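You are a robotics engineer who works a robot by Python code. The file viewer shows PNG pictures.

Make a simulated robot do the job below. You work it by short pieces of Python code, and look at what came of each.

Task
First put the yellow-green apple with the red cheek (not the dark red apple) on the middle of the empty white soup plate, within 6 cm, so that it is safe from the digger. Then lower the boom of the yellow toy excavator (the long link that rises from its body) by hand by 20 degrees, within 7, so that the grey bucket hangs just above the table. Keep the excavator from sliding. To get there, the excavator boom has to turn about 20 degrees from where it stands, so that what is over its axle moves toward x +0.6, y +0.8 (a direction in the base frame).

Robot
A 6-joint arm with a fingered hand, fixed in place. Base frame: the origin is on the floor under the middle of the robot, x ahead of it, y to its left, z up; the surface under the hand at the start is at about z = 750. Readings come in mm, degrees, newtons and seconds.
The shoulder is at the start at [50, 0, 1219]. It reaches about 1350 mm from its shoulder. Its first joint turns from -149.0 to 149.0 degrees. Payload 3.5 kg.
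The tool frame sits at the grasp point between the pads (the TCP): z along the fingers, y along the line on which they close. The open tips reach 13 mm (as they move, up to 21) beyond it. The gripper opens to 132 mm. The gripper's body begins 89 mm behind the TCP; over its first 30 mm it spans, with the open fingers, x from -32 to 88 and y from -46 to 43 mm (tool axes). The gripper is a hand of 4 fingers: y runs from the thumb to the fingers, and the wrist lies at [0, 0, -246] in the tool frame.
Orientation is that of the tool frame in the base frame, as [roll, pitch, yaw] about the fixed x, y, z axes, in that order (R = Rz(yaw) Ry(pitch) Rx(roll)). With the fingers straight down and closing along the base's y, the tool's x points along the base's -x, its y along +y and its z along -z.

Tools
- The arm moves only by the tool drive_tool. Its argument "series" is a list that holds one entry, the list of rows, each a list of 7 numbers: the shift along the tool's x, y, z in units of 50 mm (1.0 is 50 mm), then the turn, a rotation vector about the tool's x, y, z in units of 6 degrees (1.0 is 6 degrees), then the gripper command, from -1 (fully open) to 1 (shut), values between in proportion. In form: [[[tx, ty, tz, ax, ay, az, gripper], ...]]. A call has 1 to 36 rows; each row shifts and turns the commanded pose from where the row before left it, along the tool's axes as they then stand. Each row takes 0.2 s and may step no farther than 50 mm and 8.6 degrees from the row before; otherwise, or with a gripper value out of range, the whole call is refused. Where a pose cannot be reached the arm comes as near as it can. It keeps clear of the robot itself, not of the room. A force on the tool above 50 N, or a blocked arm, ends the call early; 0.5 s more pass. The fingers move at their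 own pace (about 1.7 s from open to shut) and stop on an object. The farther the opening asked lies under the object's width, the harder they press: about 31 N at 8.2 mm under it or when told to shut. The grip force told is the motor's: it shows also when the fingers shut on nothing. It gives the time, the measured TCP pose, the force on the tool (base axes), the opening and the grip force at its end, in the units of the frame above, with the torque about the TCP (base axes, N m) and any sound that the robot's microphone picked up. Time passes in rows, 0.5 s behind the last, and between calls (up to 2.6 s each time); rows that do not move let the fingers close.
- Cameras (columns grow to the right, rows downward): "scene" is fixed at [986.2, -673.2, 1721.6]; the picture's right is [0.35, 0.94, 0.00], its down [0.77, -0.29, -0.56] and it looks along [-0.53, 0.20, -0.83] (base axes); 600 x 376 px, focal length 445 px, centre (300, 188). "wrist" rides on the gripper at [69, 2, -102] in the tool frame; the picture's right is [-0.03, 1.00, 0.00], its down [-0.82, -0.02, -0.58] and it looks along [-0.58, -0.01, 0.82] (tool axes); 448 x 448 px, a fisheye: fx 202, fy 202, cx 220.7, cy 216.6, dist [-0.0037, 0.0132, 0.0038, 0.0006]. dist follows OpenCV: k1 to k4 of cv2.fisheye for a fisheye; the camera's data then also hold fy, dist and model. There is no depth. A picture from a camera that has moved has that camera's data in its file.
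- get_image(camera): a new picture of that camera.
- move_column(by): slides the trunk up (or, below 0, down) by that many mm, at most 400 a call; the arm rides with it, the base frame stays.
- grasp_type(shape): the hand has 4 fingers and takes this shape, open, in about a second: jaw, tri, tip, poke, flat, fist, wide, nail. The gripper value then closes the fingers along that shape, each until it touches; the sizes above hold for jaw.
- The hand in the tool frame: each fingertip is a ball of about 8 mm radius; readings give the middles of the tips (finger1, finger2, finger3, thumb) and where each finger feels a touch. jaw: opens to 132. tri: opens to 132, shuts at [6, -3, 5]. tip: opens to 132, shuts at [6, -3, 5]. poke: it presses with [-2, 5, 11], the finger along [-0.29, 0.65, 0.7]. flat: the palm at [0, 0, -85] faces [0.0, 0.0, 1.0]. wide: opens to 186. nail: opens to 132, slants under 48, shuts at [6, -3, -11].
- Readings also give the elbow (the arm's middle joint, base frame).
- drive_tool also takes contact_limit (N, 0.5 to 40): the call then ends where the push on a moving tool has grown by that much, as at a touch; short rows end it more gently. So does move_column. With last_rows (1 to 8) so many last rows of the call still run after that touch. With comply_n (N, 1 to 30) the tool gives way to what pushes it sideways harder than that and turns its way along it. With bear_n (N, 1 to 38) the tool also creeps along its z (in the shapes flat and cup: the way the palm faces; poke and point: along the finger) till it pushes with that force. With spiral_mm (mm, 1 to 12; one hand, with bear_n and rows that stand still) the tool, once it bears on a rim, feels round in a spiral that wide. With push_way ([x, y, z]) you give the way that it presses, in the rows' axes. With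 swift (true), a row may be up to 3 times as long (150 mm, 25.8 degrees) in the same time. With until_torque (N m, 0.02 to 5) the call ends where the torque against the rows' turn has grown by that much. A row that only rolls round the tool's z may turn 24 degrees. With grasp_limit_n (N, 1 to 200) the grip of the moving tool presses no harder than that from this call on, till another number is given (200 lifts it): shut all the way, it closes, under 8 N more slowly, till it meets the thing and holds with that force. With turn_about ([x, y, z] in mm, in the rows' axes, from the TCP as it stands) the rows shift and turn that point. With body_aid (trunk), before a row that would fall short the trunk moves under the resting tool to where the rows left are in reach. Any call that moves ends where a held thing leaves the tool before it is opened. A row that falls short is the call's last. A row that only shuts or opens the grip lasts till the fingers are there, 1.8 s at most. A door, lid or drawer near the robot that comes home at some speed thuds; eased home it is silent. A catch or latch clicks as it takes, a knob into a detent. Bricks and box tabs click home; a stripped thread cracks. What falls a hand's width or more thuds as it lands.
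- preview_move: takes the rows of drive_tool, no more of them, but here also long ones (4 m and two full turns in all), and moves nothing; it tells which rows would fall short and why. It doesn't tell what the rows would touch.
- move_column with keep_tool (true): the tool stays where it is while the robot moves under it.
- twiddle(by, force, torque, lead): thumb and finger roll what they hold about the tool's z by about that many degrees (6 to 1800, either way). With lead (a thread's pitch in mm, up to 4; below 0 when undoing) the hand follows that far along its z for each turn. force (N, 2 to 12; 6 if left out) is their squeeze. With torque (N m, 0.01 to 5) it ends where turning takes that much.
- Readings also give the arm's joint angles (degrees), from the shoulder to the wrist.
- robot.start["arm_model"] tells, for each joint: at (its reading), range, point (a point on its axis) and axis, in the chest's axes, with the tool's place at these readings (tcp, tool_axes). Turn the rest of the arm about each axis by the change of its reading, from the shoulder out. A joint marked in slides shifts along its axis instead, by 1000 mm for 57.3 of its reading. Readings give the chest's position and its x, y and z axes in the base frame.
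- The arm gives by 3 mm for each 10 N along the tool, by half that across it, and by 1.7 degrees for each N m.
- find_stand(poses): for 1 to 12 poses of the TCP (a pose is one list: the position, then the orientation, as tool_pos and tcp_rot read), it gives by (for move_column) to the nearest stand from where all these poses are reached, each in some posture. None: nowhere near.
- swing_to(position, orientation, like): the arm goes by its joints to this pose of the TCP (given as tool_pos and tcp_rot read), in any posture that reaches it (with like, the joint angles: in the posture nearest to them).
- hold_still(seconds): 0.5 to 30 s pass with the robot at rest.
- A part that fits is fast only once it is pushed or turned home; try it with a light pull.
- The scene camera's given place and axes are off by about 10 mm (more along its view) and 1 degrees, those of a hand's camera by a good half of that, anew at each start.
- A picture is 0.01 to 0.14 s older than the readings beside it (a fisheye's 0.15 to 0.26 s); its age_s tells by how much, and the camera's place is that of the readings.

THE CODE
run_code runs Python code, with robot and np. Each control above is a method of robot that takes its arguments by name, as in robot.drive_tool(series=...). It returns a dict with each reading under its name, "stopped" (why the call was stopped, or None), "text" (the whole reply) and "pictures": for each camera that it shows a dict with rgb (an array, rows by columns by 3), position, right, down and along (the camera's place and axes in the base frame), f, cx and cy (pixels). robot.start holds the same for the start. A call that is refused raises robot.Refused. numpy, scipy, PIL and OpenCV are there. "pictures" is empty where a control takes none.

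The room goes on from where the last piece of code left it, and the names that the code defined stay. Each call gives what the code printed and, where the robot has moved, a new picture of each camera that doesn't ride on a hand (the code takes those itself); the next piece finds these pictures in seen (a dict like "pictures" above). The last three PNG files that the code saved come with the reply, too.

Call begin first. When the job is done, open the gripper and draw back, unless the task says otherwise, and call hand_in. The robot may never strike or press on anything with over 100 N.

Request:
begin()

```text
The code runs in /workdir/runs/start0.
clock: 0.0
tool_pos: [934.2, -236.9, 972.2]
tcp_rot: [-179.9, 0.0, 180.0]
ft_force: [-0.2, 0.8, 0.3]
moment: [0.04, 0.04, -0.03]
finger_gap: 131.9
finger_force: 0.0
shape: jaw
fingertips: [[18.1, 74.3, 4.9], [-18.1, 74.2, 4.9], [-17.9, -73.6, 4.5], [18.3, -73.3, 5.3]]
joint angles: [15.1, 0.0, 9.9, 15.0, 0.0, -90.0, -105.1]
elbow: [837.0, -212.2, 1220.2]
trunk travel left (down, up): [-884.0, 86.0]
chest position: [0.4, -0.5, 1218.4]
chest axes: [[1.0, 0.0, 0.0], [0.0, 1.0, 0.0], [0.0, 0.0, 1.0]]
at 0 s; pictures: scene
```

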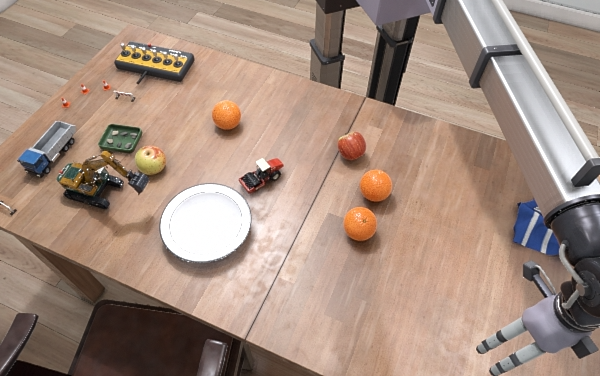

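```python
import numpy as np, cv2
from PIL import Image
for k,v in robot.start.items():
    if k!='pictures': print(k, v)
p=robot.start['pictures']['scene']
print({k:v for k,v in p.items() if k!='rgb'})
im=Image.fromarray(p['rgb'])
im.crop((0,80,300,280)).resize((1500,1000),Image.LANCZOS).save('a.png')
im.resize((1500,940),Image.LANCZOS).save('b.png')
r=robot.get_image(camera='wrist')
print(r.keys())
w=r['pictures']['wrist']
print({k:v for k,v in w.items() if k!='rgb'})
Image.fromarray(w['rgb']).resize((896,896),Image.LANCZOS).save('c.png')
```

```text
stopped None
text clock: 0.0
tool_pos: [934.2, -236.9, 972.2]
tcp_rot: [-179.9, 0.0, 180.0]
ft_force: [-0.2, 0.8, 0.3]
moment: [0.04, 0.04, -0.03]
finger_gap: 131.9
finger_force: 0.0
shape: jaw
fingertips: [[18.1, 74.3, 4.9], [-18.1, 74.2, 4.9], [-17.9, -73.6, 4.5], [18.3, -73.3, 5.3]]
joint angles: [15.1, 0.0, 9.9, 15.0, 0.0, -90.0, -105.1]
elbow: [837.0, -212.2, 1220.2]
trunk travel left (down, up): [-884.0, 86.0]
chest position: [0.4, -0.5, 1218.4]
chest axes: [[1.0, 0.0, 0.0], [0.0, 1.0, 0.0], [0.0, 0.0, 1.0]]
clock 0.0
tool_pos [934.2, -236.9, 972.2]
tcp_rot [-179.9, 0.0, 180.0]
ft_force [-0.2, 0.8, 0.3]
moment [0.04, 0.04, -0.03]
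finger_gap 131.9
finger_force 0.0
shape jaw
fingertips [[18.1, 74.3, 4.9], [-18.1, 74.2, 4.9], [-17.9, -73.6, 4.5], [18.3, -73.3, 5.3]]
joint angles [15.1, 0.0, 9.9, 15.0, 0.0, -90.0, -105.1]
elbow [837.0, -212.2, 1220.2]
trunk travel left (down, up) [-884.0, 86.0]
chest position [0.4, -0.5, 1218.4]
chest axes [[1.0, 0.0, 0.0], [0.0, 1.0, 0.0], [0.0, 0.0, 1.0]]
arm_model {'at': [15.07, 0.0, 9.93, 15.01, 0.0, -90.0, -105.08], 'range': [[-147.0, 147.0], [0.0, 0.0], [0.0, 18.0], [0.0, 18.0], [-164.0, 164.0], [-115.0, 115.0], [-172.0, 172.0]], 'point': [[50.0, 0.0, -110.0], [50.0, 0.0, 0.0], [565.0, -138.7, 0.0], [837.2, -212.0, 0.0], [837.2, -212.0, 0.0], [933.8, -238.0, 0.0], [933.8, -238.0, -65.0]], 'axis': [[0.0, 0.0, -1.0], [0.0, 0.0, 0.0], [0.9656, -0.2601, 0.0], [0.9656, -0.2601, 0.0], [0.9656, -0.2601, 0.0], [-0.26, -0.9656, 0.0], [-0.0001, 0.0, -1.0]], 'slides': [False, False, True, True, False, False, False], 'tcp': [933.8, -238.0, -246.4], 'tool_axes': [[-1.0, -0.0001, 0.0001], [-0.0001, 1.0, 0.0], [-0.0001, 0.0, -1.0]]}
{'position': array([ 986.2, -673.2, 1721.6]), 'right': array([0.3504, 0.9366, 0.    ]), 'down': array([ 0.7733, -0.2893, -0.5643]), 'along': array([-0.5285,  0.1977, -0.8256]), 'f': 444.9, 'cx': 300.0, 'cy': 188.0, 'age_s': 0.106}
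dict_keys(['stopped', 'text', 'taken', 'pictures'])
{'position': array([ 865.2, -237.2, 1074.4]), 'right': array([ 2.490e-02,  9.997e-01, -2.000e-04]), 'down': array([ 0.8165, -0.0201,  0.5771]), 'along': array([ 0.5769, -0.0145, -0.8168]), 'f': 202.0, 'cx': 220.7, 'cy': 216.6, 'fy': 202.0, 'dist': array([-0.0037,  0.0132,  0.0038,  0.0006]), 'model': 'fisheye', 'age_s': 0.216}
at 0 s; pictures: a.png, b.png, c.png
```

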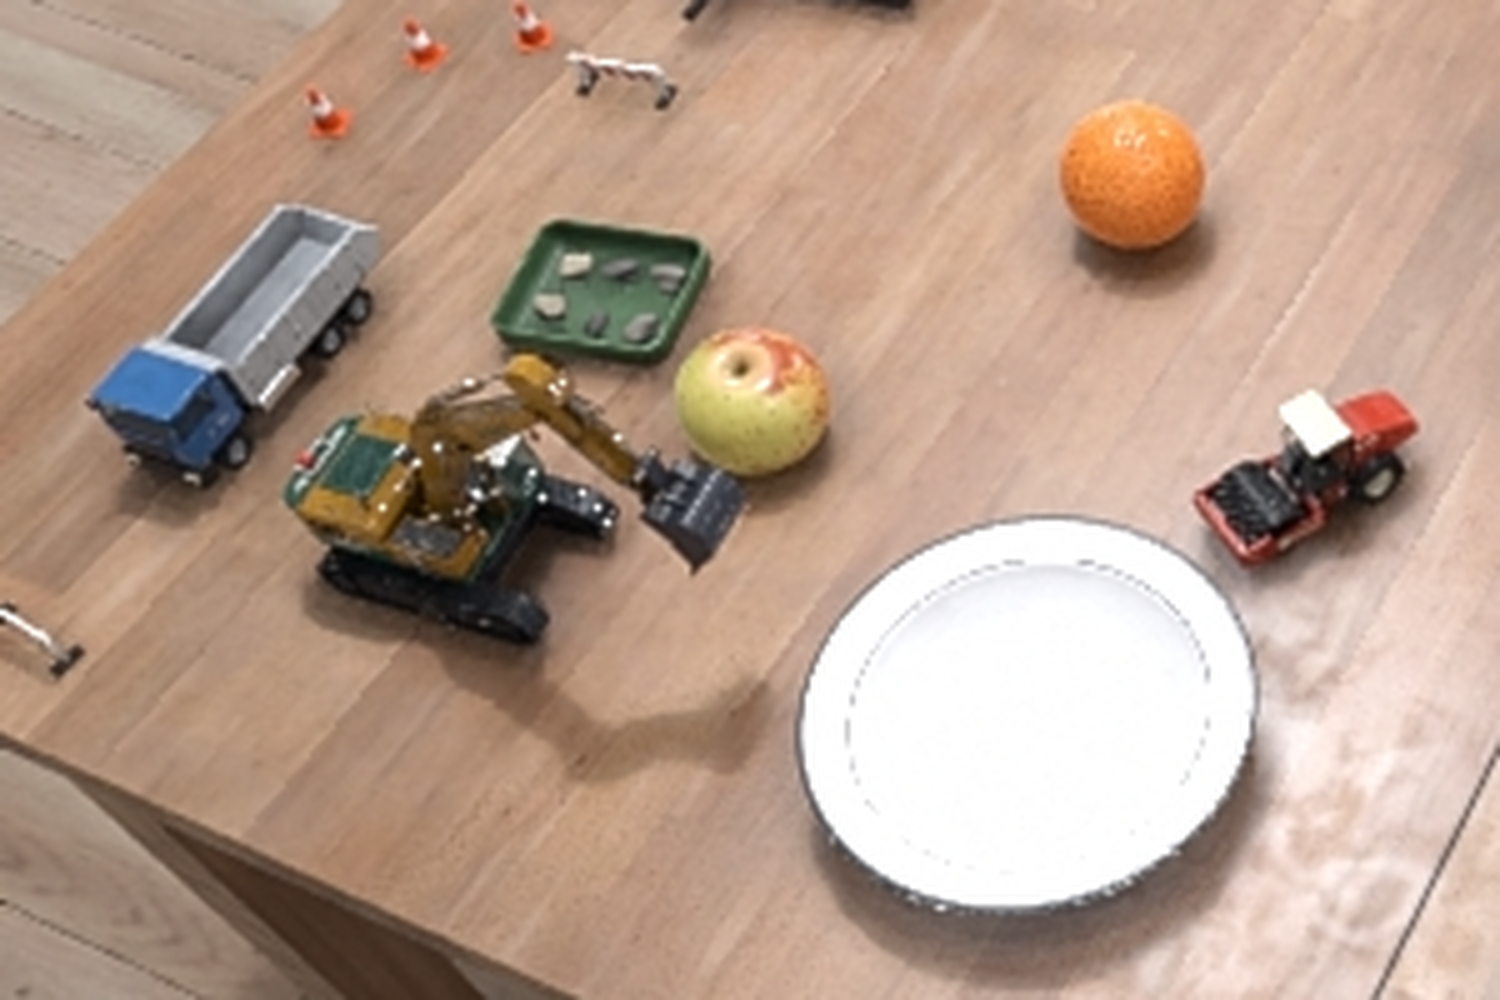

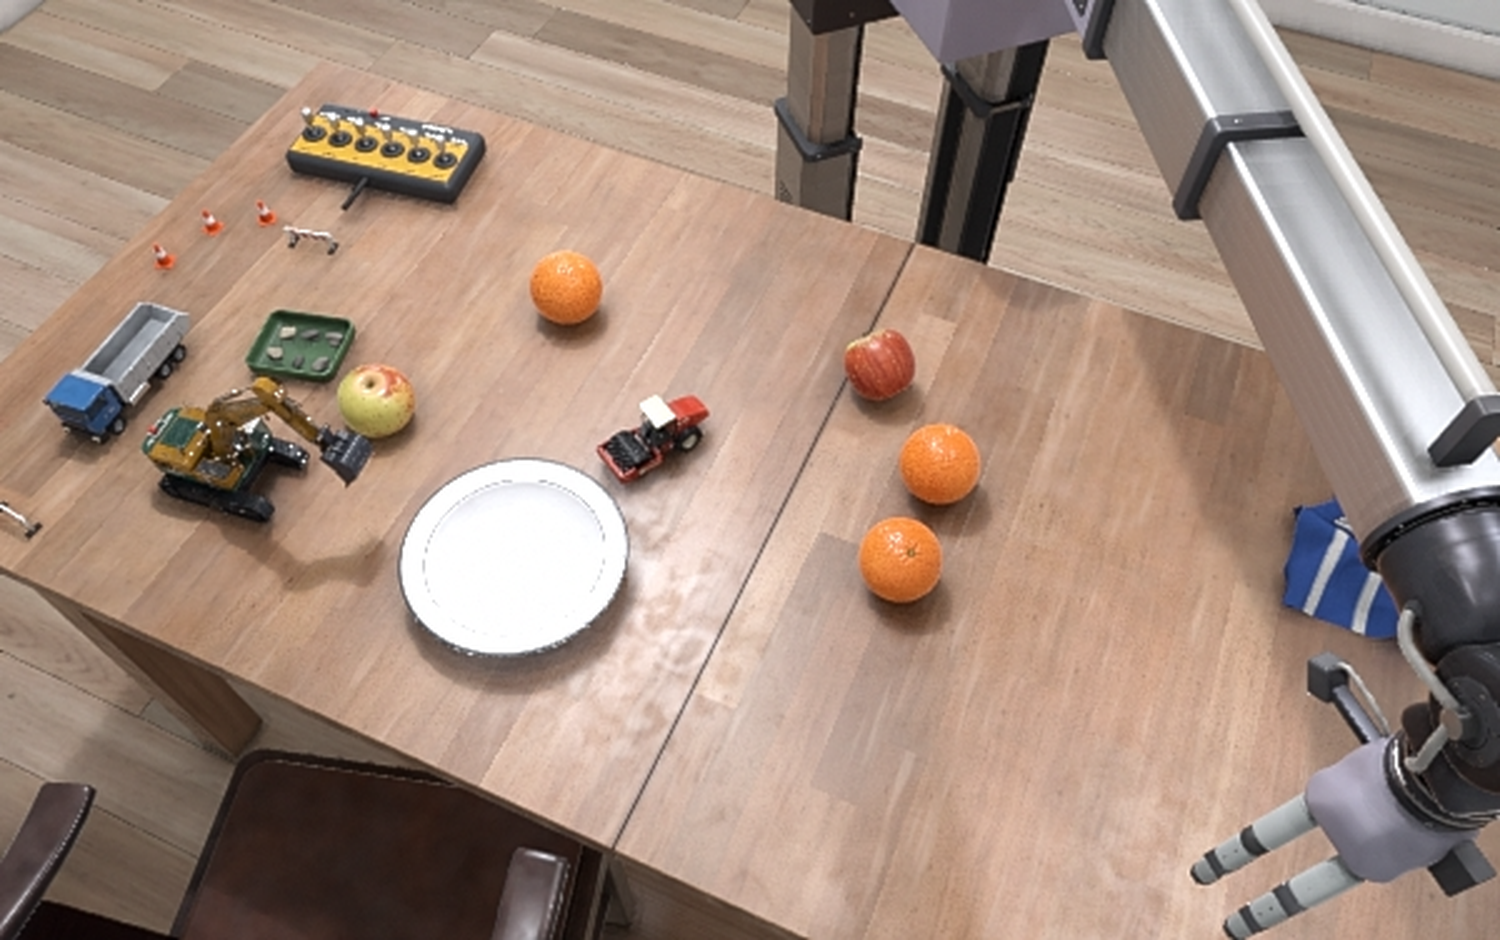

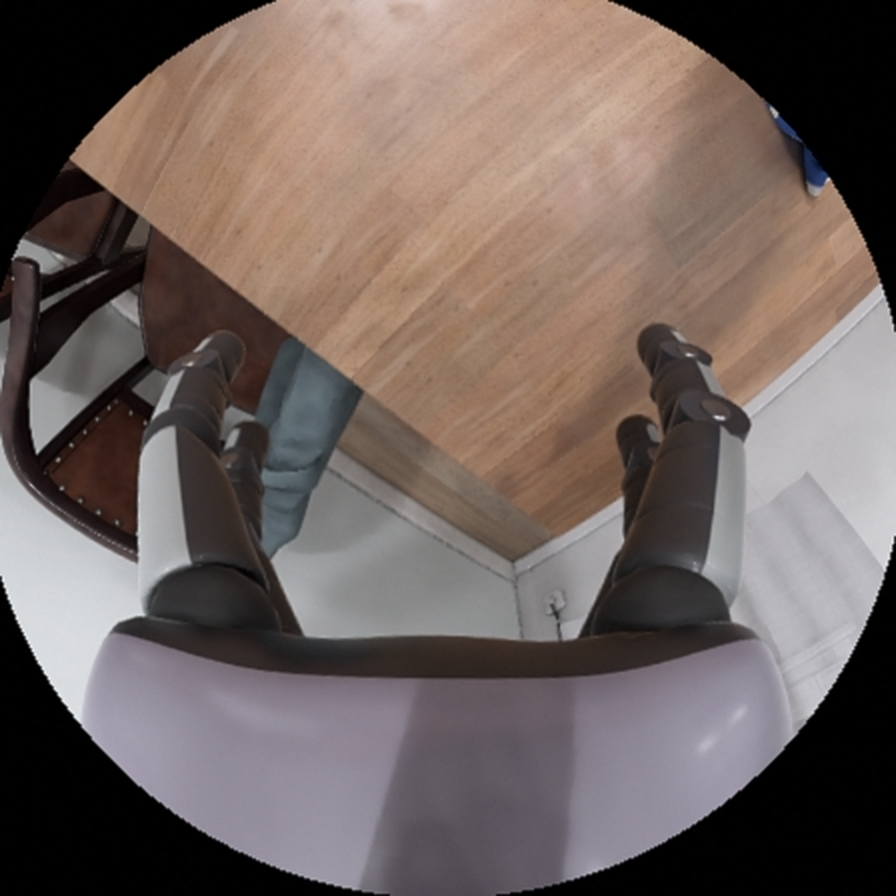

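```python
from scipy.spatial.transform import Rotation as Rot
np.set_printoptions(precision=1,suppress=True)
def ray(c,u,v):
    if c.get('model')=='fisheye':
        K=np.array([[c['f'],0,c['cx']],[0,c['fy'],c['cy']],[0,0,1.]])
        x=(u-c['cx'])/c['f'];y=(v-c['cy'])/c['fy'];td=np.hypot(x,y);t=td;k=c['dist']
        for i in range(20):
            t=td/(1+k[0]*t**2+k[1]*t**4+k[2]*t**6+k[3]*t**8)
        s=np.sin(t)/max(td,1e-9)
        d=c['right']*x*s+c['down']*y*s+c['along']*np.cos(t)
    else:
        d=c['right']*(u-c['cx'])/c['f']+c['down']*(v-c['cy'])/c['f']+c['along']
    return d/np.linalg.norm(d)
def proj(c,P):
    P=np.asarray(P,float)-c['position']
    x=P@c['right'];y=P@c['down'];z=P@c['along']
    if c.get('model')=='fisheye':
        r=np.hypot(x,y);t=np.arctan2(r,z);k=c['dist']
        td=t*(1+k[0]*t**2+k[1]*t**4+k[2]*t**6+k[3]*t**8)
        return np.stack([c['cx']+c['f']*td*x/np.maximum(r,1e-9),c['cy']+c['fy']*td*y/np.maximum(r,1e-9)],-1)
    return np.stack([c['cx']+c['f']*x/z,c['cy']+c['f']*y/z],-1)
def onz(c,u,v,z):
    d=ray(c,u,v);return c['position']+d*(z-c['position'][2])/d[2]
S0=robot.start['pictures']['scene']
for n,(u,v,z) in dict(apple=(150.5,160,788),plate=(205.5,222.5,775),trackFR=(107,208,750),trackRR=(65,195,750),trackFL=(122,187,750),bucket=(139,183,850),boomtop=(106,155,900),tray=(121,138,760),orange=(226.5,115,788),roller=(261,177,770),truck=(48,150,780),tblcorner=(130,25,750),tbledge=(243,338,750),tbledge2=(0,228,750),tbledge3=(365,97,750)).items():
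    print(n,onz(S0,u,v,z))
```

```text
apple [ 165.1 -790.   788. ]
plate [ 395. -699.  775.]
trackFR [ 248.9 -926.2  750. ]
trackRR [  169.5 -1024.3   750. ]
trackFL [ 196.  -881.1  750. ]
bucket [ 279.8 -820.   850. ]
boomtop [ 211.9 -871.6  900. ]
tray [  31.9 -858.2  760. ]
orange [  77.7 -558.   788. ]
roller [ 308.1 -529.3  770. ]
truck [   25.7 -1046.4   780. ]
tblcorner [-498.6 -758.3  750. ]
tbledge [ 687.2 -692.2  750. ]
tbledge2 [  215.4 -1183.1   750. ]
tbledge3 [ 116.8 -134.6  750. ]
at 0 s; pictures: none, as the robot has not moved
```

```python
state={'r':robot.start,'g':-1.0}
def Rof(rpy): return Rot.from_euler('xyz',rpy,degrees=True)
def pose():
    r=state['r'];return np.array(r['tool_pos'],float),Rof(r['tcp_rot'])
def Rdown(yaw):  # tool x points along base direction yaw (deg)
    return Rof([180,0,yaw])
def rows_to(P,R=None,g=None,step=30,astep=6,p0=None,R0=None):
    if p0 is None: p0,R0=pose()
    if R is None: R=R0
    if g is None: g=state['g']
    P=np.array(P,float)
    rv=(R0.inv()*R).as_rotvec()
    n=int(max(1,np.ceil(np.linalg.norm(P-p0)/step),np.ceil(np.degrees(np.linalg.norm(rv))/astep)))
    rows=[];Rc=R0
    for i in range(n):
        d=Rc.inv().apply((P-p0)/n)/50
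        a=np.degrees(rv)/n/6
        rows.append([*map(float,d),*map(float,a),float(g)])
        Rc=Rc*Rot.from_rotvec(rv/n)
    return rows
def show(r):
    print({k:r.get(k) for k in ['stopped','tool_pos','tcp_rot','ft_force','moment','finger_gap','finger_force','joint angles','trunk travel left (down, up)']})
    known=('clock','tool_pos','tcp_rot','ft_force','moment','finger_gap','finger_force','shape','fingertips','joint angles','elbow','trunk travel','chest')
    for l in r['text'].split('\n'):
        if not l.startswith(known): print('  >>',l)
def drive(rows,quiet=False,**kw):
    for i in range(0,len(rows),36):
        r=robot.drive_tool(series=[rows[i:i+36]],**kw);state['r']=r
        state['g']=rows[i:i+36][-1][6]
        if r['stopped']: break
    if not quiet or r['stopped']: show(r)
    return r
def goto(P,R=None,g=None,step=30,astep=6,quiet=False,**kw):
    return drive(rows_to(P,R,g,step,astep),quiet=quiet,**kw)
shots={}
def snap(name,cam='wrist',scale=2,save=True):
    c=robot.get_image(camera=cam)['pictures'][cam];shots[name]=c
    if save:
        im=Image.fromarray(c['rgb']);im.resize((im.width*scale,im.height*scale),Image.LANCZOS).save(name+'.png')
    return c
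rows=rows_to([395,-650,1020],Rdown(110))
print(len(rows))
print(robot.preview_move(series=[rows])['text'])
print(robot.find_stand(poses=[[165,-790,790,180,0,110],[395,-699,800,180,0,110],[165,-790,1000,180,0,110]])['text'])
```

```text
23
would fall short: row 2, 4, 6, 8, 10, 12, 13, 14, 16, 18, 20, 21, 23 (row 2: the arm can't take that pose from this posture; short by 30.0 mm and 3.0 degrees; no clear posture reaches the last pose from here; with body_aid the robot looks for a place from which the rows are in reach)
fingertips at the last pose, as now bent (base frame): [[458.0, -609.0, 1015.0], [471.0, -643.0, 1015.0], [332.0, -694.0, 1015.0], [319.0, -660.0, 1015.0]]
by: None
at 0 s; pictures: scene
```

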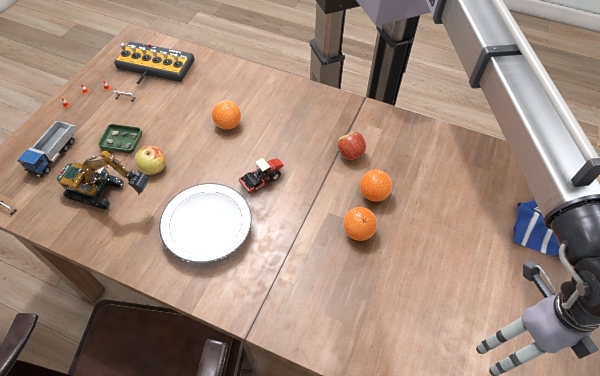

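```python
p0,R0=pose()
for P,R in [([395,-650,972.2],Rdown(110)),(p0+[0,0,20],R0),(p0+[0,0,-20],R0),(p0+[0,0,-100],R0),(p0+[0,0,50],R0)]:
    rows=rows_to(P,R)
    print(P,len(rows));print(robot.preview_move(series=[rows])['text'])
for ps in [[[165,-790,790,180,0,110]],[[395,-699,800,180,0,110]],[[165,-790,1000,180,0,110]]]:
    print(robot.find_stand(poses=ps)['text'])
```

```text
[395, -650, 972.2] 23
every row is in reach
fingertips at the last pose, as now bent (base frame): [[458.0, -609.0, 968.0], [471.0, -643.0, 968.0], [332.0, -694.0, 968.0], [319.0, -660.0, 968.0]]
[ 934.2 -236.9  992.2] 1
would fall short: row 1 (row 1: the arm can't take that pose from this posture; short by 20.0 mm and 0.0 degrees; no clear posture reaches the last pose from here; with body_aid the robot looks for a place from which the rows are in reach)
fingertips at the last pose, as now bent (base frame): [[916.0, -164.0, 988.0], [952.0, -164.0, 988.0], [952.0, -312.0, 988.0], [916.0, -312.0, 988.0]]
[ 934.2 -236.9  952.2] 1
would fall short: row 1 (row 1: the arm can't take that pose from this posture; short by 20.0 mm and 0.0 degrees; no clear posture reaches the last pose from here; with body_aid the robot looks for a place from which the rows are in reach)
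fingertips at the last pose, as now bent (base frame): [[916.0, -164.0, 948.0], [952.0, -164.0, 948.0], [952.0, -312.0, 948.0], [916.0, -312.0, 948.0]]
[ 934.2 -236.9  872.2] 4
would fall short: row 1, 2, 3, 4 (row 1: the arm can't take that pose from this posture; short by 25.0 mm and 0.0 degrees; the last pose is in reach with the trunk moved by -100.0 mm; with body_aid the robot looks for a place from which the rows are in reach)
fingertips at the last pose, as now bent (base frame): [[916.0, -164.0, 868.0], [952.0, -164.0, 868.0], [952.0, -312.0, 868.0], [916.0, -312.0, 868.0]]
[ 934.2 -236.9 1022.2] 2
would fall short: row 1, 2 (row 1: the arm can't take that pose from this posture; short by 25.0 mm and 0.0 degrees; the last pose is in reach with the trunk moved by 50.0 mm; with body_aid the robot looks for a place from which the rows are in reach)
fingertips at the last pose, as now bent (base frame): [[916.0, -164.0, 1018.0], [952.0, -164.0, 1018.0], [952.0, -312.0, 1018.0], [916.0, -312.0, 1018.0]]
by: None
by: None
by: None
at 0 s; pictures: scene
```

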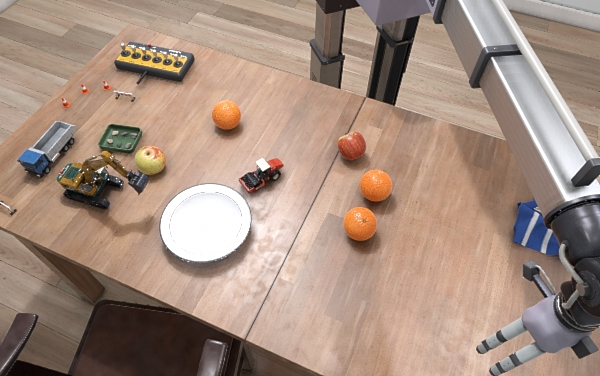

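```python
def col(by,quiet=False,**kw):
    r=robot.move_column(by=float(by),**kw);state['r']=r
    if not quiet or r['stopped']: show(r)
    return r
col(50)
p0,R0=pose()
goto([330,-700,p0[2]],Rdown(90))
snap('w1')
```

```text
{'stopped': None, 'tool_pos': [933.7, -238.1, 1022.6], 'tcp_rot': [-179.9, 0.0, 180.0], 'ft_force': [-0.3, 0.1, 0.8], 'moment': [0.03, 0.01, -0.04], 'finger_gap': 131.9, 'finger_force': 0.0, 'joint angles': [15.1, 0.0, 9.9, 15.0, 0.0, -90.0, -105.1], 'trunk travel left (down, up)': [-934.0, 36.0]}
{'stopped': None, 'tool_pos': [329.8, -700.4, 1022.1], 'tcp_rot': [-179.9, -0.2, 90.2], 'ft_force': [0.1, 0.4, -0.3], 'moment': [-0.05, 0.01, -0.01], 'finger_gap': 131.9, 'finger_force': 0.1, 'joint angles': [68.2, 0.0, 5.8, 10.0, 0.0, -90.2, -68.4], 'trunk travel left (down, up)': [-934.0, 36.0]}
  >> joints allow a turn about the tool's z of: [240.0, -100.0]
at 7 s; pictures: scene, w1.png
```

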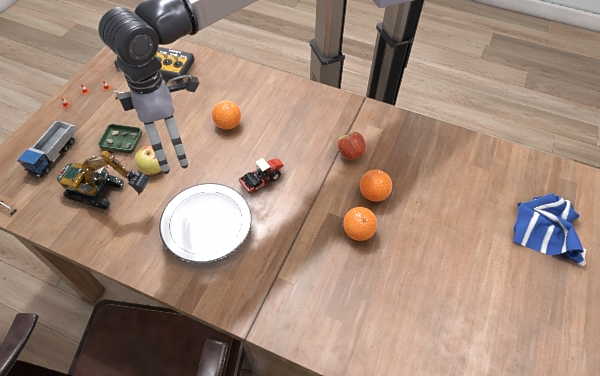

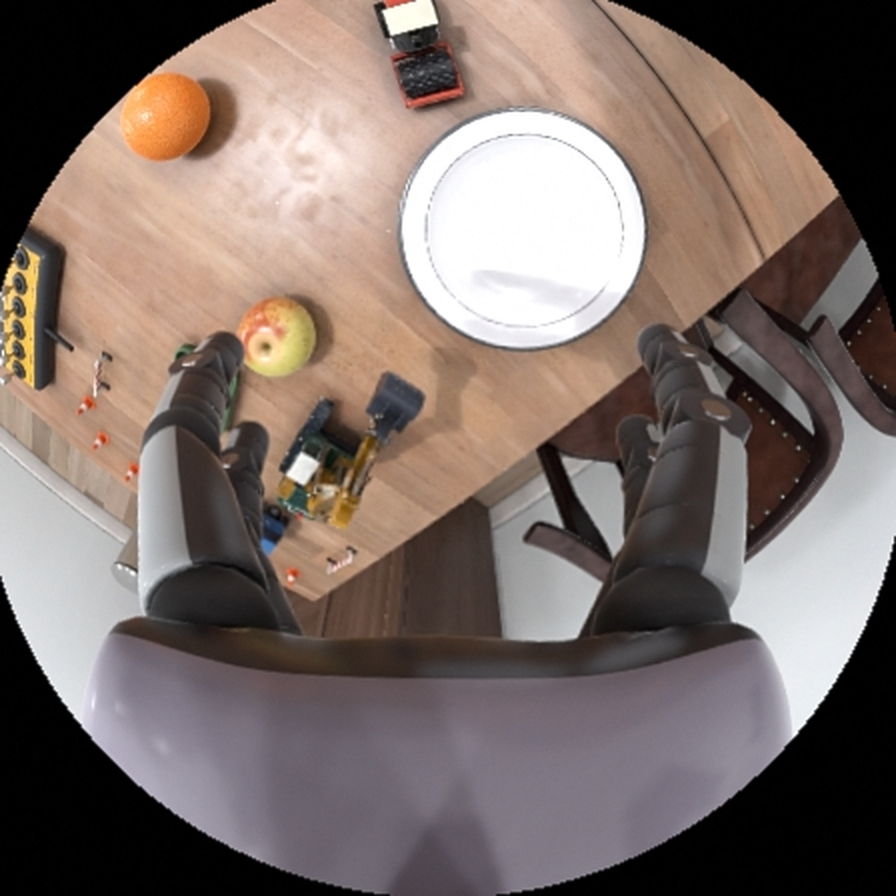

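```python
def virt(c,P,half=120,size=900,up=(0,0,1),name=None):
    # virtual pinhole looking at P, half = half width (mm) at P
    P=np.array(P,float);a=P-c['position'];D=np.linalg.norm(a);a/=D
    r=np.cross(a,np.array(up,float));r/=np.linalg.norm(r);d=np.cross(a,r)
    f=size/2*D/half
    v=dict(position=c['position'],right=r,down=d,along=a,f=f,cx=size/2,cy=size/2)
    uu,vv=np.meshgrid(np.arange(size),np.arange(size))
    pts=c['position']+100*(a+((uu-size/2)/f)[...,None]*r+((vv-size/2)/f)[...,None]*d)
    m=proj(c,pts.reshape(-1,3)).reshape(size,size,2).astype(np.float32)
    v['rgb']=cv2.remap(c['rgb'],m[...,0],m[...,1],cv2.INTER_CUBIC)
    if name: Image.fromarray(v['rgb']).save(name+'.png');shots[name]=v
    return v
def tri(obs):
    A=np.zeros((3,3));b=np.zeros(3)
    for c,u,v in obs:
        d=ray(c,u,v);M=np.eye(3)-np.outer(d,d);A+=M;b+=M@c['position']
    P=np.linalg.solve(A,b)
    return P,[float(np.round(np.linalg.norm(np.cross(P-c['position'],ray(c,u,v))),1)) for c,u,v in obs]
z=pose()[0][2]
goto([180,-800,z],Rdown(90),quiet=True);snap('w2')
goto([230,-930,z],Rdown(90),quiet=True);snap('w3')
goto([330,-920,z],Rdown(-20),quiet=False);snap('w4')
```

```text
{'stopped': None, 'tool_pos': [328.5, -919.9, 1023.3], 'tcp_rot': [179.9, 0.0, -19.8], 'ft_force': [0.2, -0.1, 0.4], 'moment': [0.01, 0.03, 0.01], 'finger_gap': 131.9, 'finger_force': 0.2, 'joint angles': [73.1, 0.0, 12.0, 15.5, 0.0, -89.8, 36.9], 'trunk travel left (down, up)': [-934.0, 36.0]}
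  >> joints allow a turn about the tool's z of: [130.0, -200.0]
at 14 s; pictures: scene, w2.png, w3.png, w4.png
```

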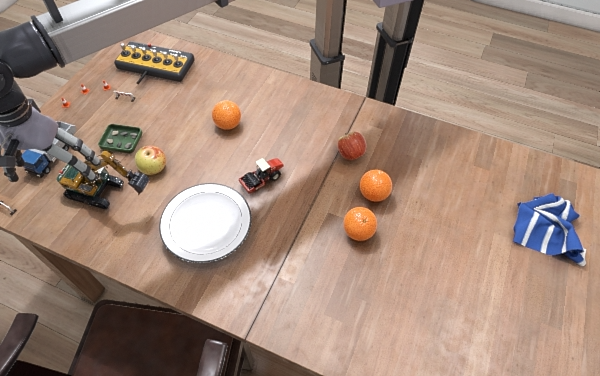

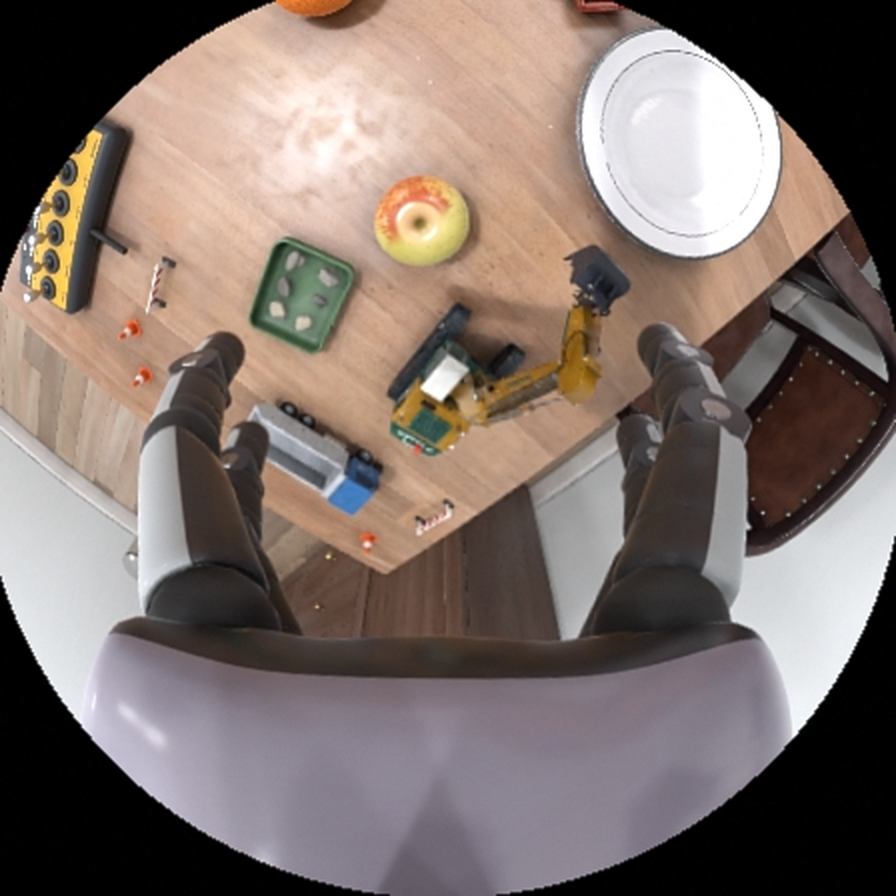

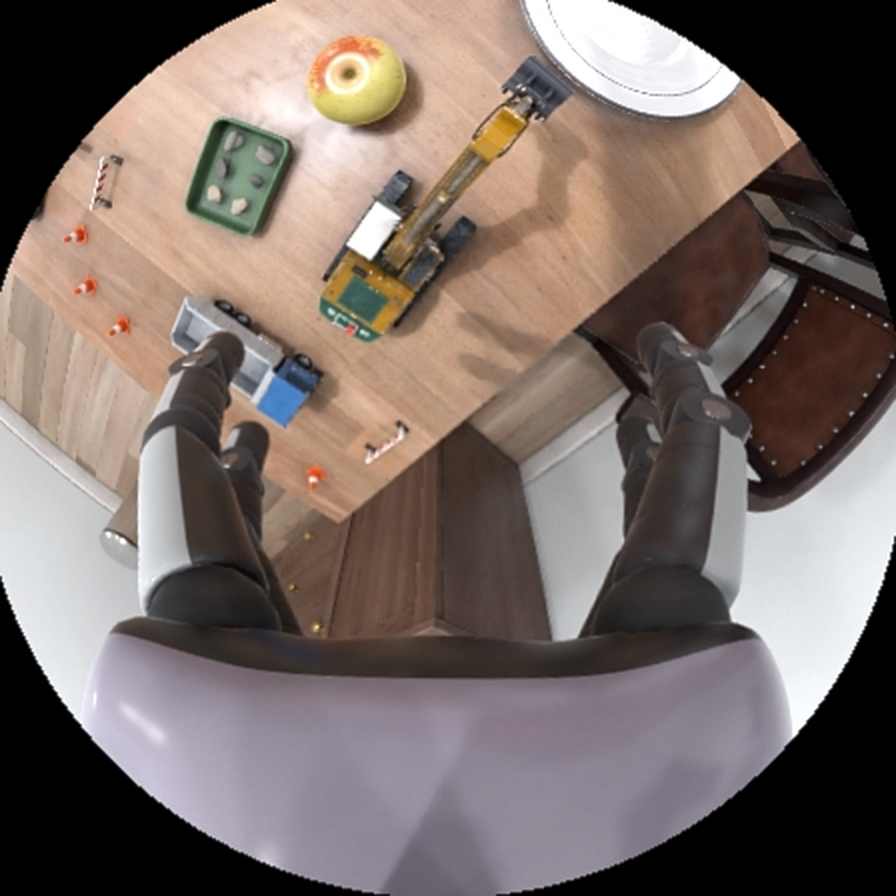

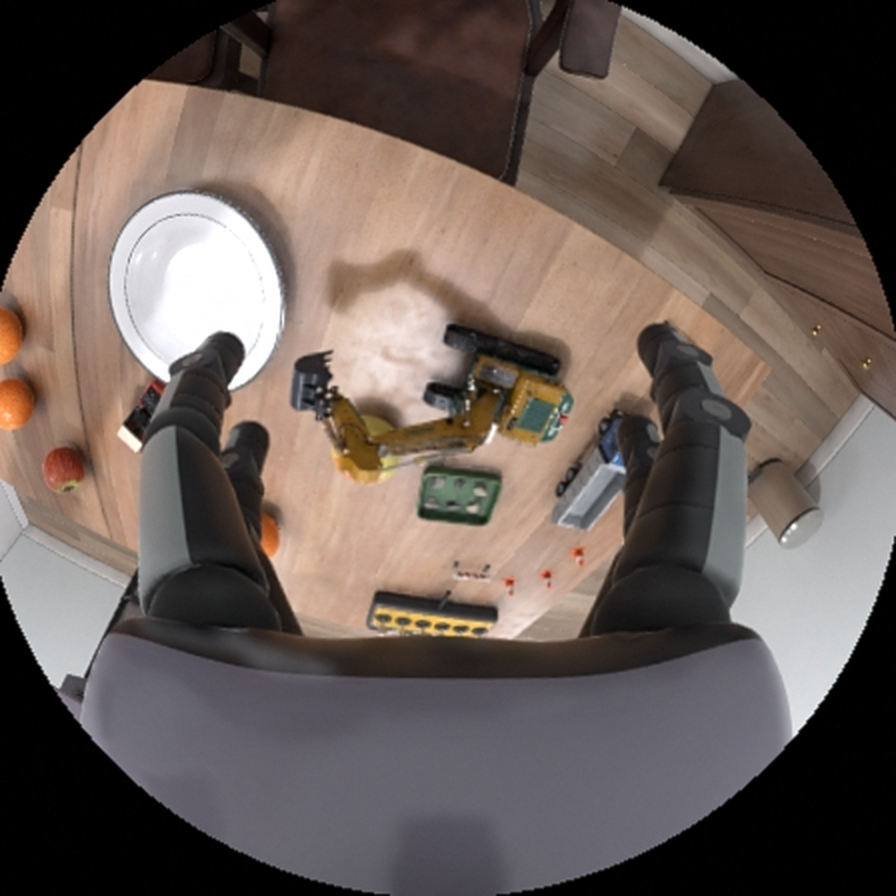

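```python
def o(n,u,v,s=2): return (shots[n],(u+.5)/s-.5,(v+.5)/s-.5)
print('apple',tri([o('w1',278,337),o('w2',422,221),o('w3',357,81)]))
print('apple+scene',tri([o('w1',278,337),o('w2',422,221),o('w3',357,81),(S0,150.3,160)]))
print('stem',tri([o('w1',266,346),o('w2',419,223),o('w3',349,73)]))
print('plate',tri([o('w1',524,228),o('w2',678,143),o('w4',197,290)]))
print('sticktop',tri([o('w1',341,515),o('w2',578,385),o('w3',488,150),o('w4',366,467)]))
print('bucket',tri([o('w1',395,402),o('w2',598,275),o('w3',538,87),o('w4',312,380)]))
print('cab',tri([o('w1',304,469),o('w2',444,378),o('w3',373,230)]))
print('redbtn',tri([o('w2',417,449),o('w3',351,330),o('w4',564,421)]))
print('tblcorner',tri([o('w1',315,600),o('w2',386,574),o('w3',340,523)]))
c=shots['w2'];A=tri([o('w1',278,337),o('w2',422,221),o('w3',357,81)])[0]
for a,b in [((374,221),(470,221)),((422,176),(422,266))]:
    d1=ray(*o('w2',*a));d2=ray(*o('w2',*b));print('diam',2*np.linalg.norm(A-c['position'])*np.sin(np.arccos(d1@d2)/2))
virt(shots['w2'],[230,-890,850],170,name='v2')
virt(shots['w3'],[230,-890,850],170,name='v3',up=(0,1,0))
virt(shots['w4'],[230,-890,850],170,name='v4')
```

```text
apple (array([ 166.1, -762.5,  767.1]), [0.9, 2.5, 2.1])
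apple+scene (array([ 167.8, -769.3,  782.4]), [12.9, 6.8, 4.7, 22.1])
stem (array([ 164.6, -761.4,  792.8]), [1.8, 2.5, 2.4])
plate (array([ 410.9, -670.2,  737.2]), [4.4, 1.0, 3.5])
sticktop (array([ 255.9, -840.5,  926.7]), [2.5, 0.9, 1.5, 1.6])
bucket (array([ 294.2, -793.2,  845.4]), [4.6, 1.7, 5.0, 4.6])
cab (array([ 180.6, -892.1,  813.4]), [0.6, 2.0, 1.8])
redbtn (array([ 150.8, -980.4,  798.4]), [1.6, 2.8, 1.5])
tblcorner (array([   69.7, -1303.2,   725.6]), [1.7, 1.3, 1.3])
diam 80.98619773404822
diam 79.30898612586415
at 14 s; pictures: v2.png, v3.png, v4.png
```

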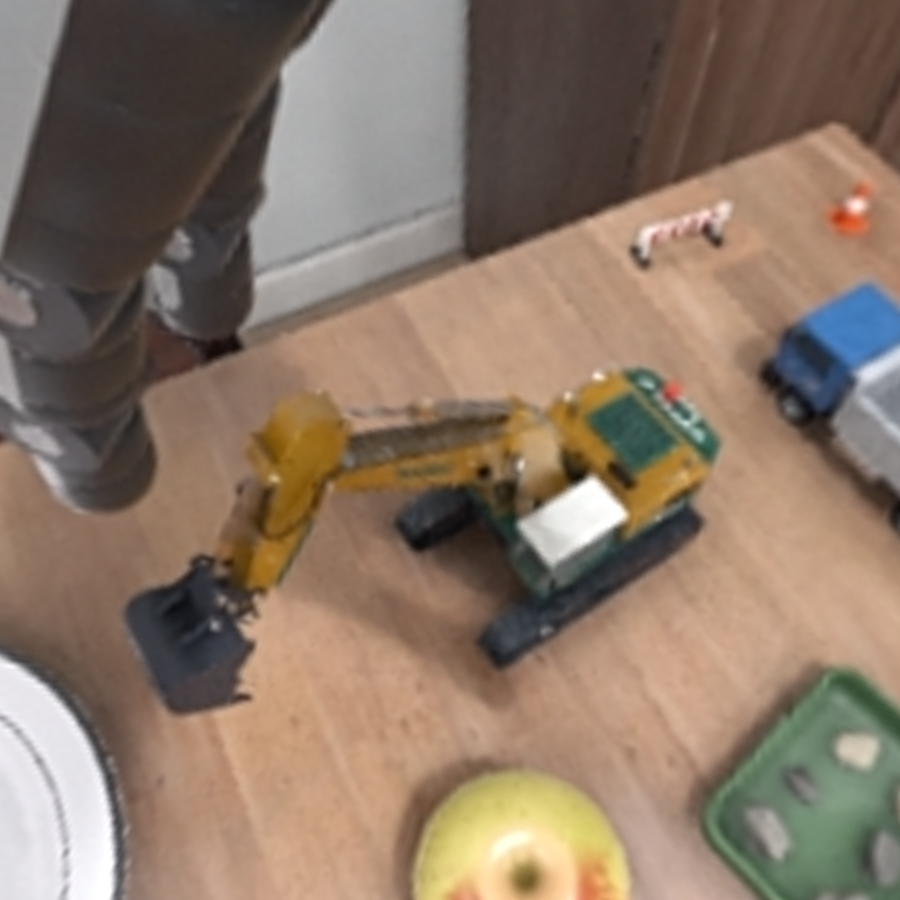

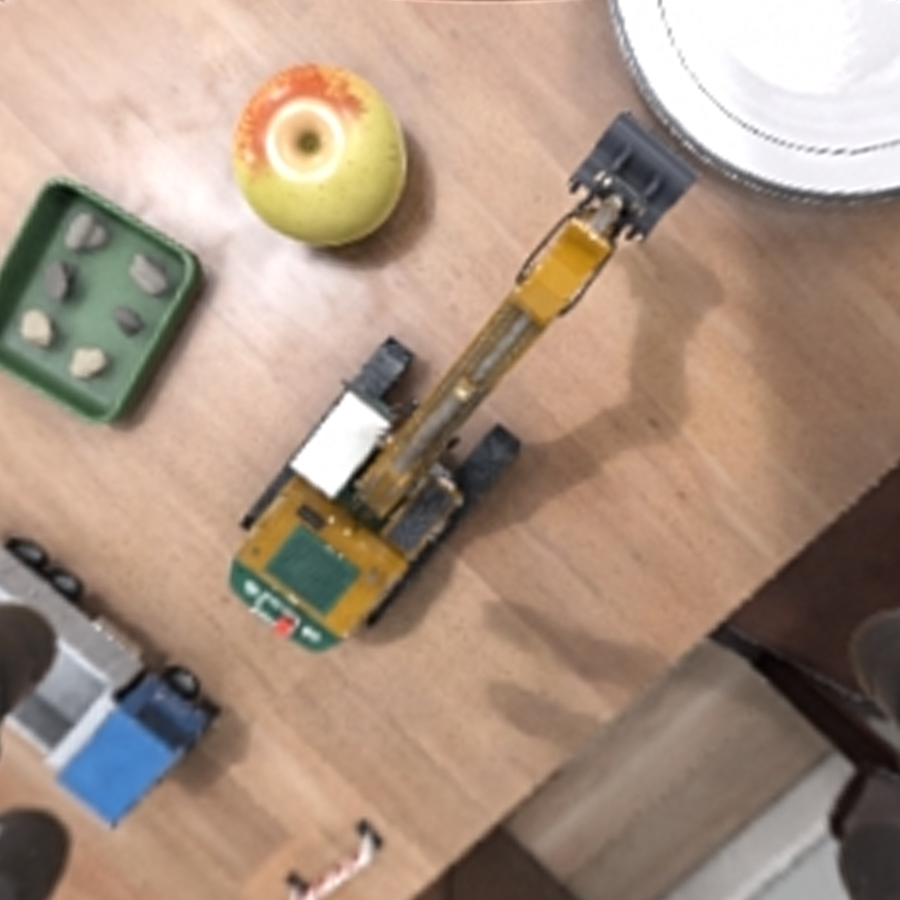

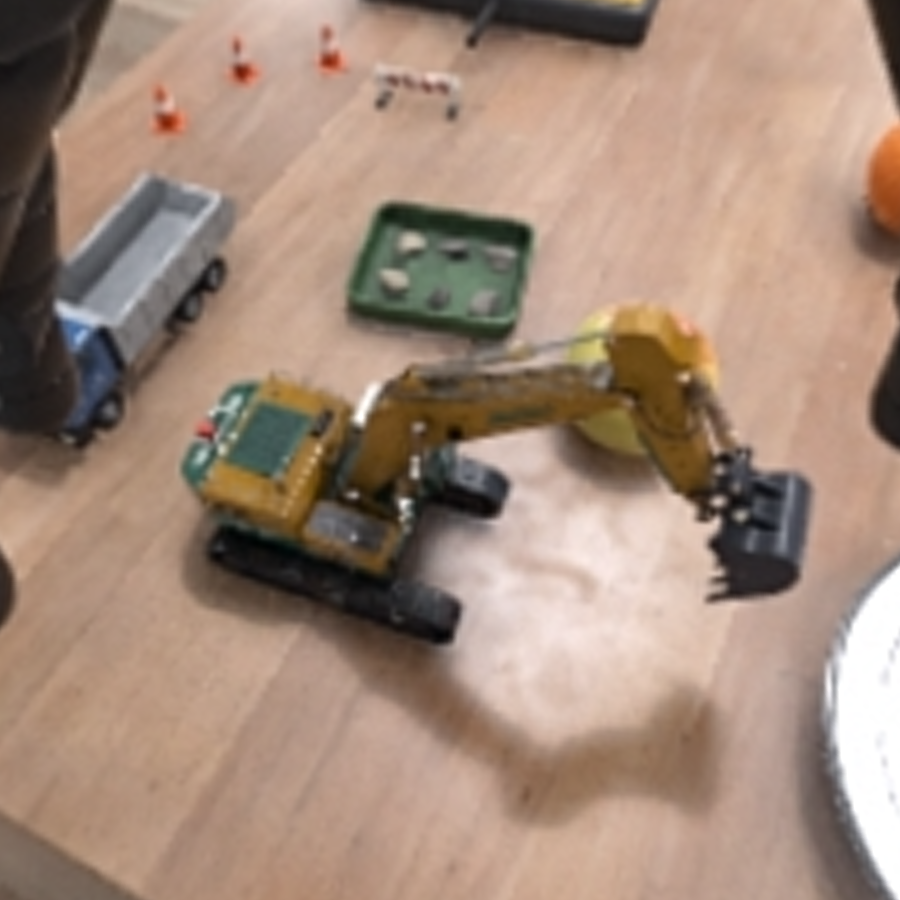

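```python
from scipy.optimize import least_squares
def ortho(c,z,x0=-100,x1=600,y0=-1200,y1=-450,res=1.0):
    xs=np.arange(x0,x1,res);ys=np.arange(y1,y0,-res)
    X,Y=np.meshgrid(xs,ys);P=np.stack([X,Y,np.full_like(X,z)],-1).reshape(-1,3)
    m=proj(c,P).reshape(X.shape+(2,)).astype(np.float32)
    img=cv2.remap(c['rgb'],m[...,0],m[...,1],cv2.INTER_CUBIC)
    return img,m
for n in ['w1','w2','w3','w4']:
    print(n,shots[n]['position'],shots[n]['along']*100)
ims=[ortho(shots[n],732)[0] for n in ['w1','w2','w3','w4']]
Image.fromarray(np.vstack([np.hstack(ims[:2]),np.hstack(ims[2:])])).save('o.png')
print(robot.get_image(camera='wrist')['text'])
```

```text
w1 [ 331.5 -631.1 1124.2] [ -1.4 -57.4 -81.8]
w2 [ 181.6 -732.7 1123.5] [ -1.6 -57.8 -81.6]
w3 [ 235.3 -859.1 1125.3] [ -1.5 -57.7 -81.7]
w4 [ 394.2 -946.1 1125.2] [-53.6  20.9 -81.8]
taken
at 14 s; pictures: o.png
```

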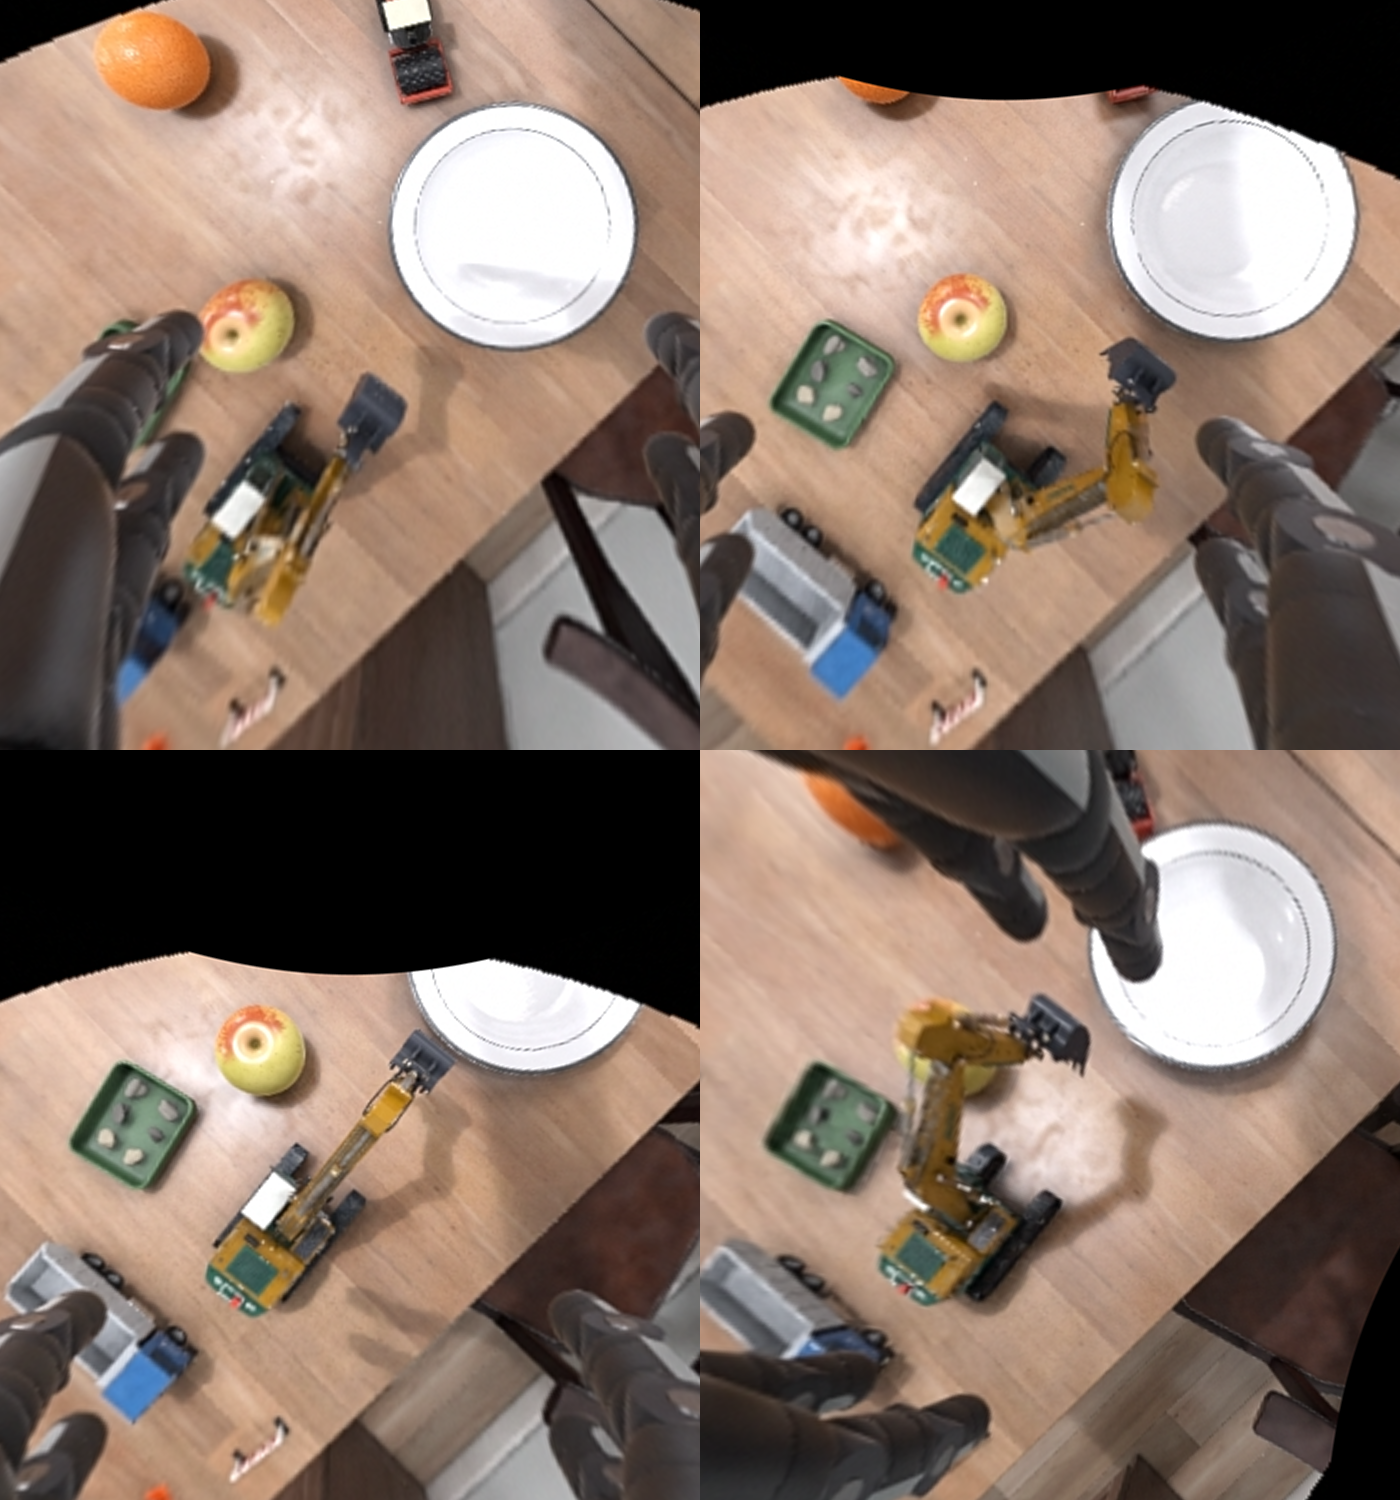

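```python
z=pose()[0][2]
for n,(x,y,yaw) in dict(w5=(200,-820,-37),w6=(150,-780,-120),w7=(300,-740,-90),w8=(300,-780,30),w9=(140,-800,143),w10=(200,-680,143)).items():
    # turn in the allowed way round
    p,R=pose();y0=state['r']['tcp_rot'][2]
    if abs(yaw-y0)>170: print('big')
    goto([x,y,z],Rdown(yaw),quiet=True,astep=8);robot.hold_still(seconds=0.5);snap(n,save=False)
    print(n,state['r']['tool_pos'],state['r']['tcp_rot'],state['r']['joint angles'])
ims=[shots[n]['rgb'] for n in ['w5','w6','w7','w8','w9','w10']]
Image.fromarray(np.vstack([np.hstack(ims[:3]),np.hstack(ims[3:])])).save('o.png')
```

```text
w5 [201.4, -818.8, 1022.1] [-179.9, -0.1, -37.2] [79.6, 0.0, 8.4, 11.8, 0.2, -90.0, 47.6]
w6 [150.0, -780.4, 1022.4] [179.9, -0.2, -120.2] [82.7, 0.0, 7.1, 10.4, -0.1, -89.9, 127.5]
w7 [300.8, -739.8, 1023.4] [-179.7, -0.1, -90.2] [71.4, 0.0, 7.0, 10.1, 0.2, -89.8, 108.7]
w8 [297.9, -780.8, 1022.8] [-179.8, -0.1, 30.4] [72.3, 0.0, 8.3, 11.1, 0.0, -90.3, -12.8]
w9 [141.1, -798.0, 1022.6] [179.7, 0.0, 143.0] [83.6, 0.0, 8.0, 10.6, 0.2, -90.2, -136.6]
w10 [198.1, -682.2, 1022.1] [-179.7, 0.2, 142.8] [77.6, 0.0, 5.0, 7.4, -0.2, -89.7, -130.5]
at 32 s; pictures: scene, o.png
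```

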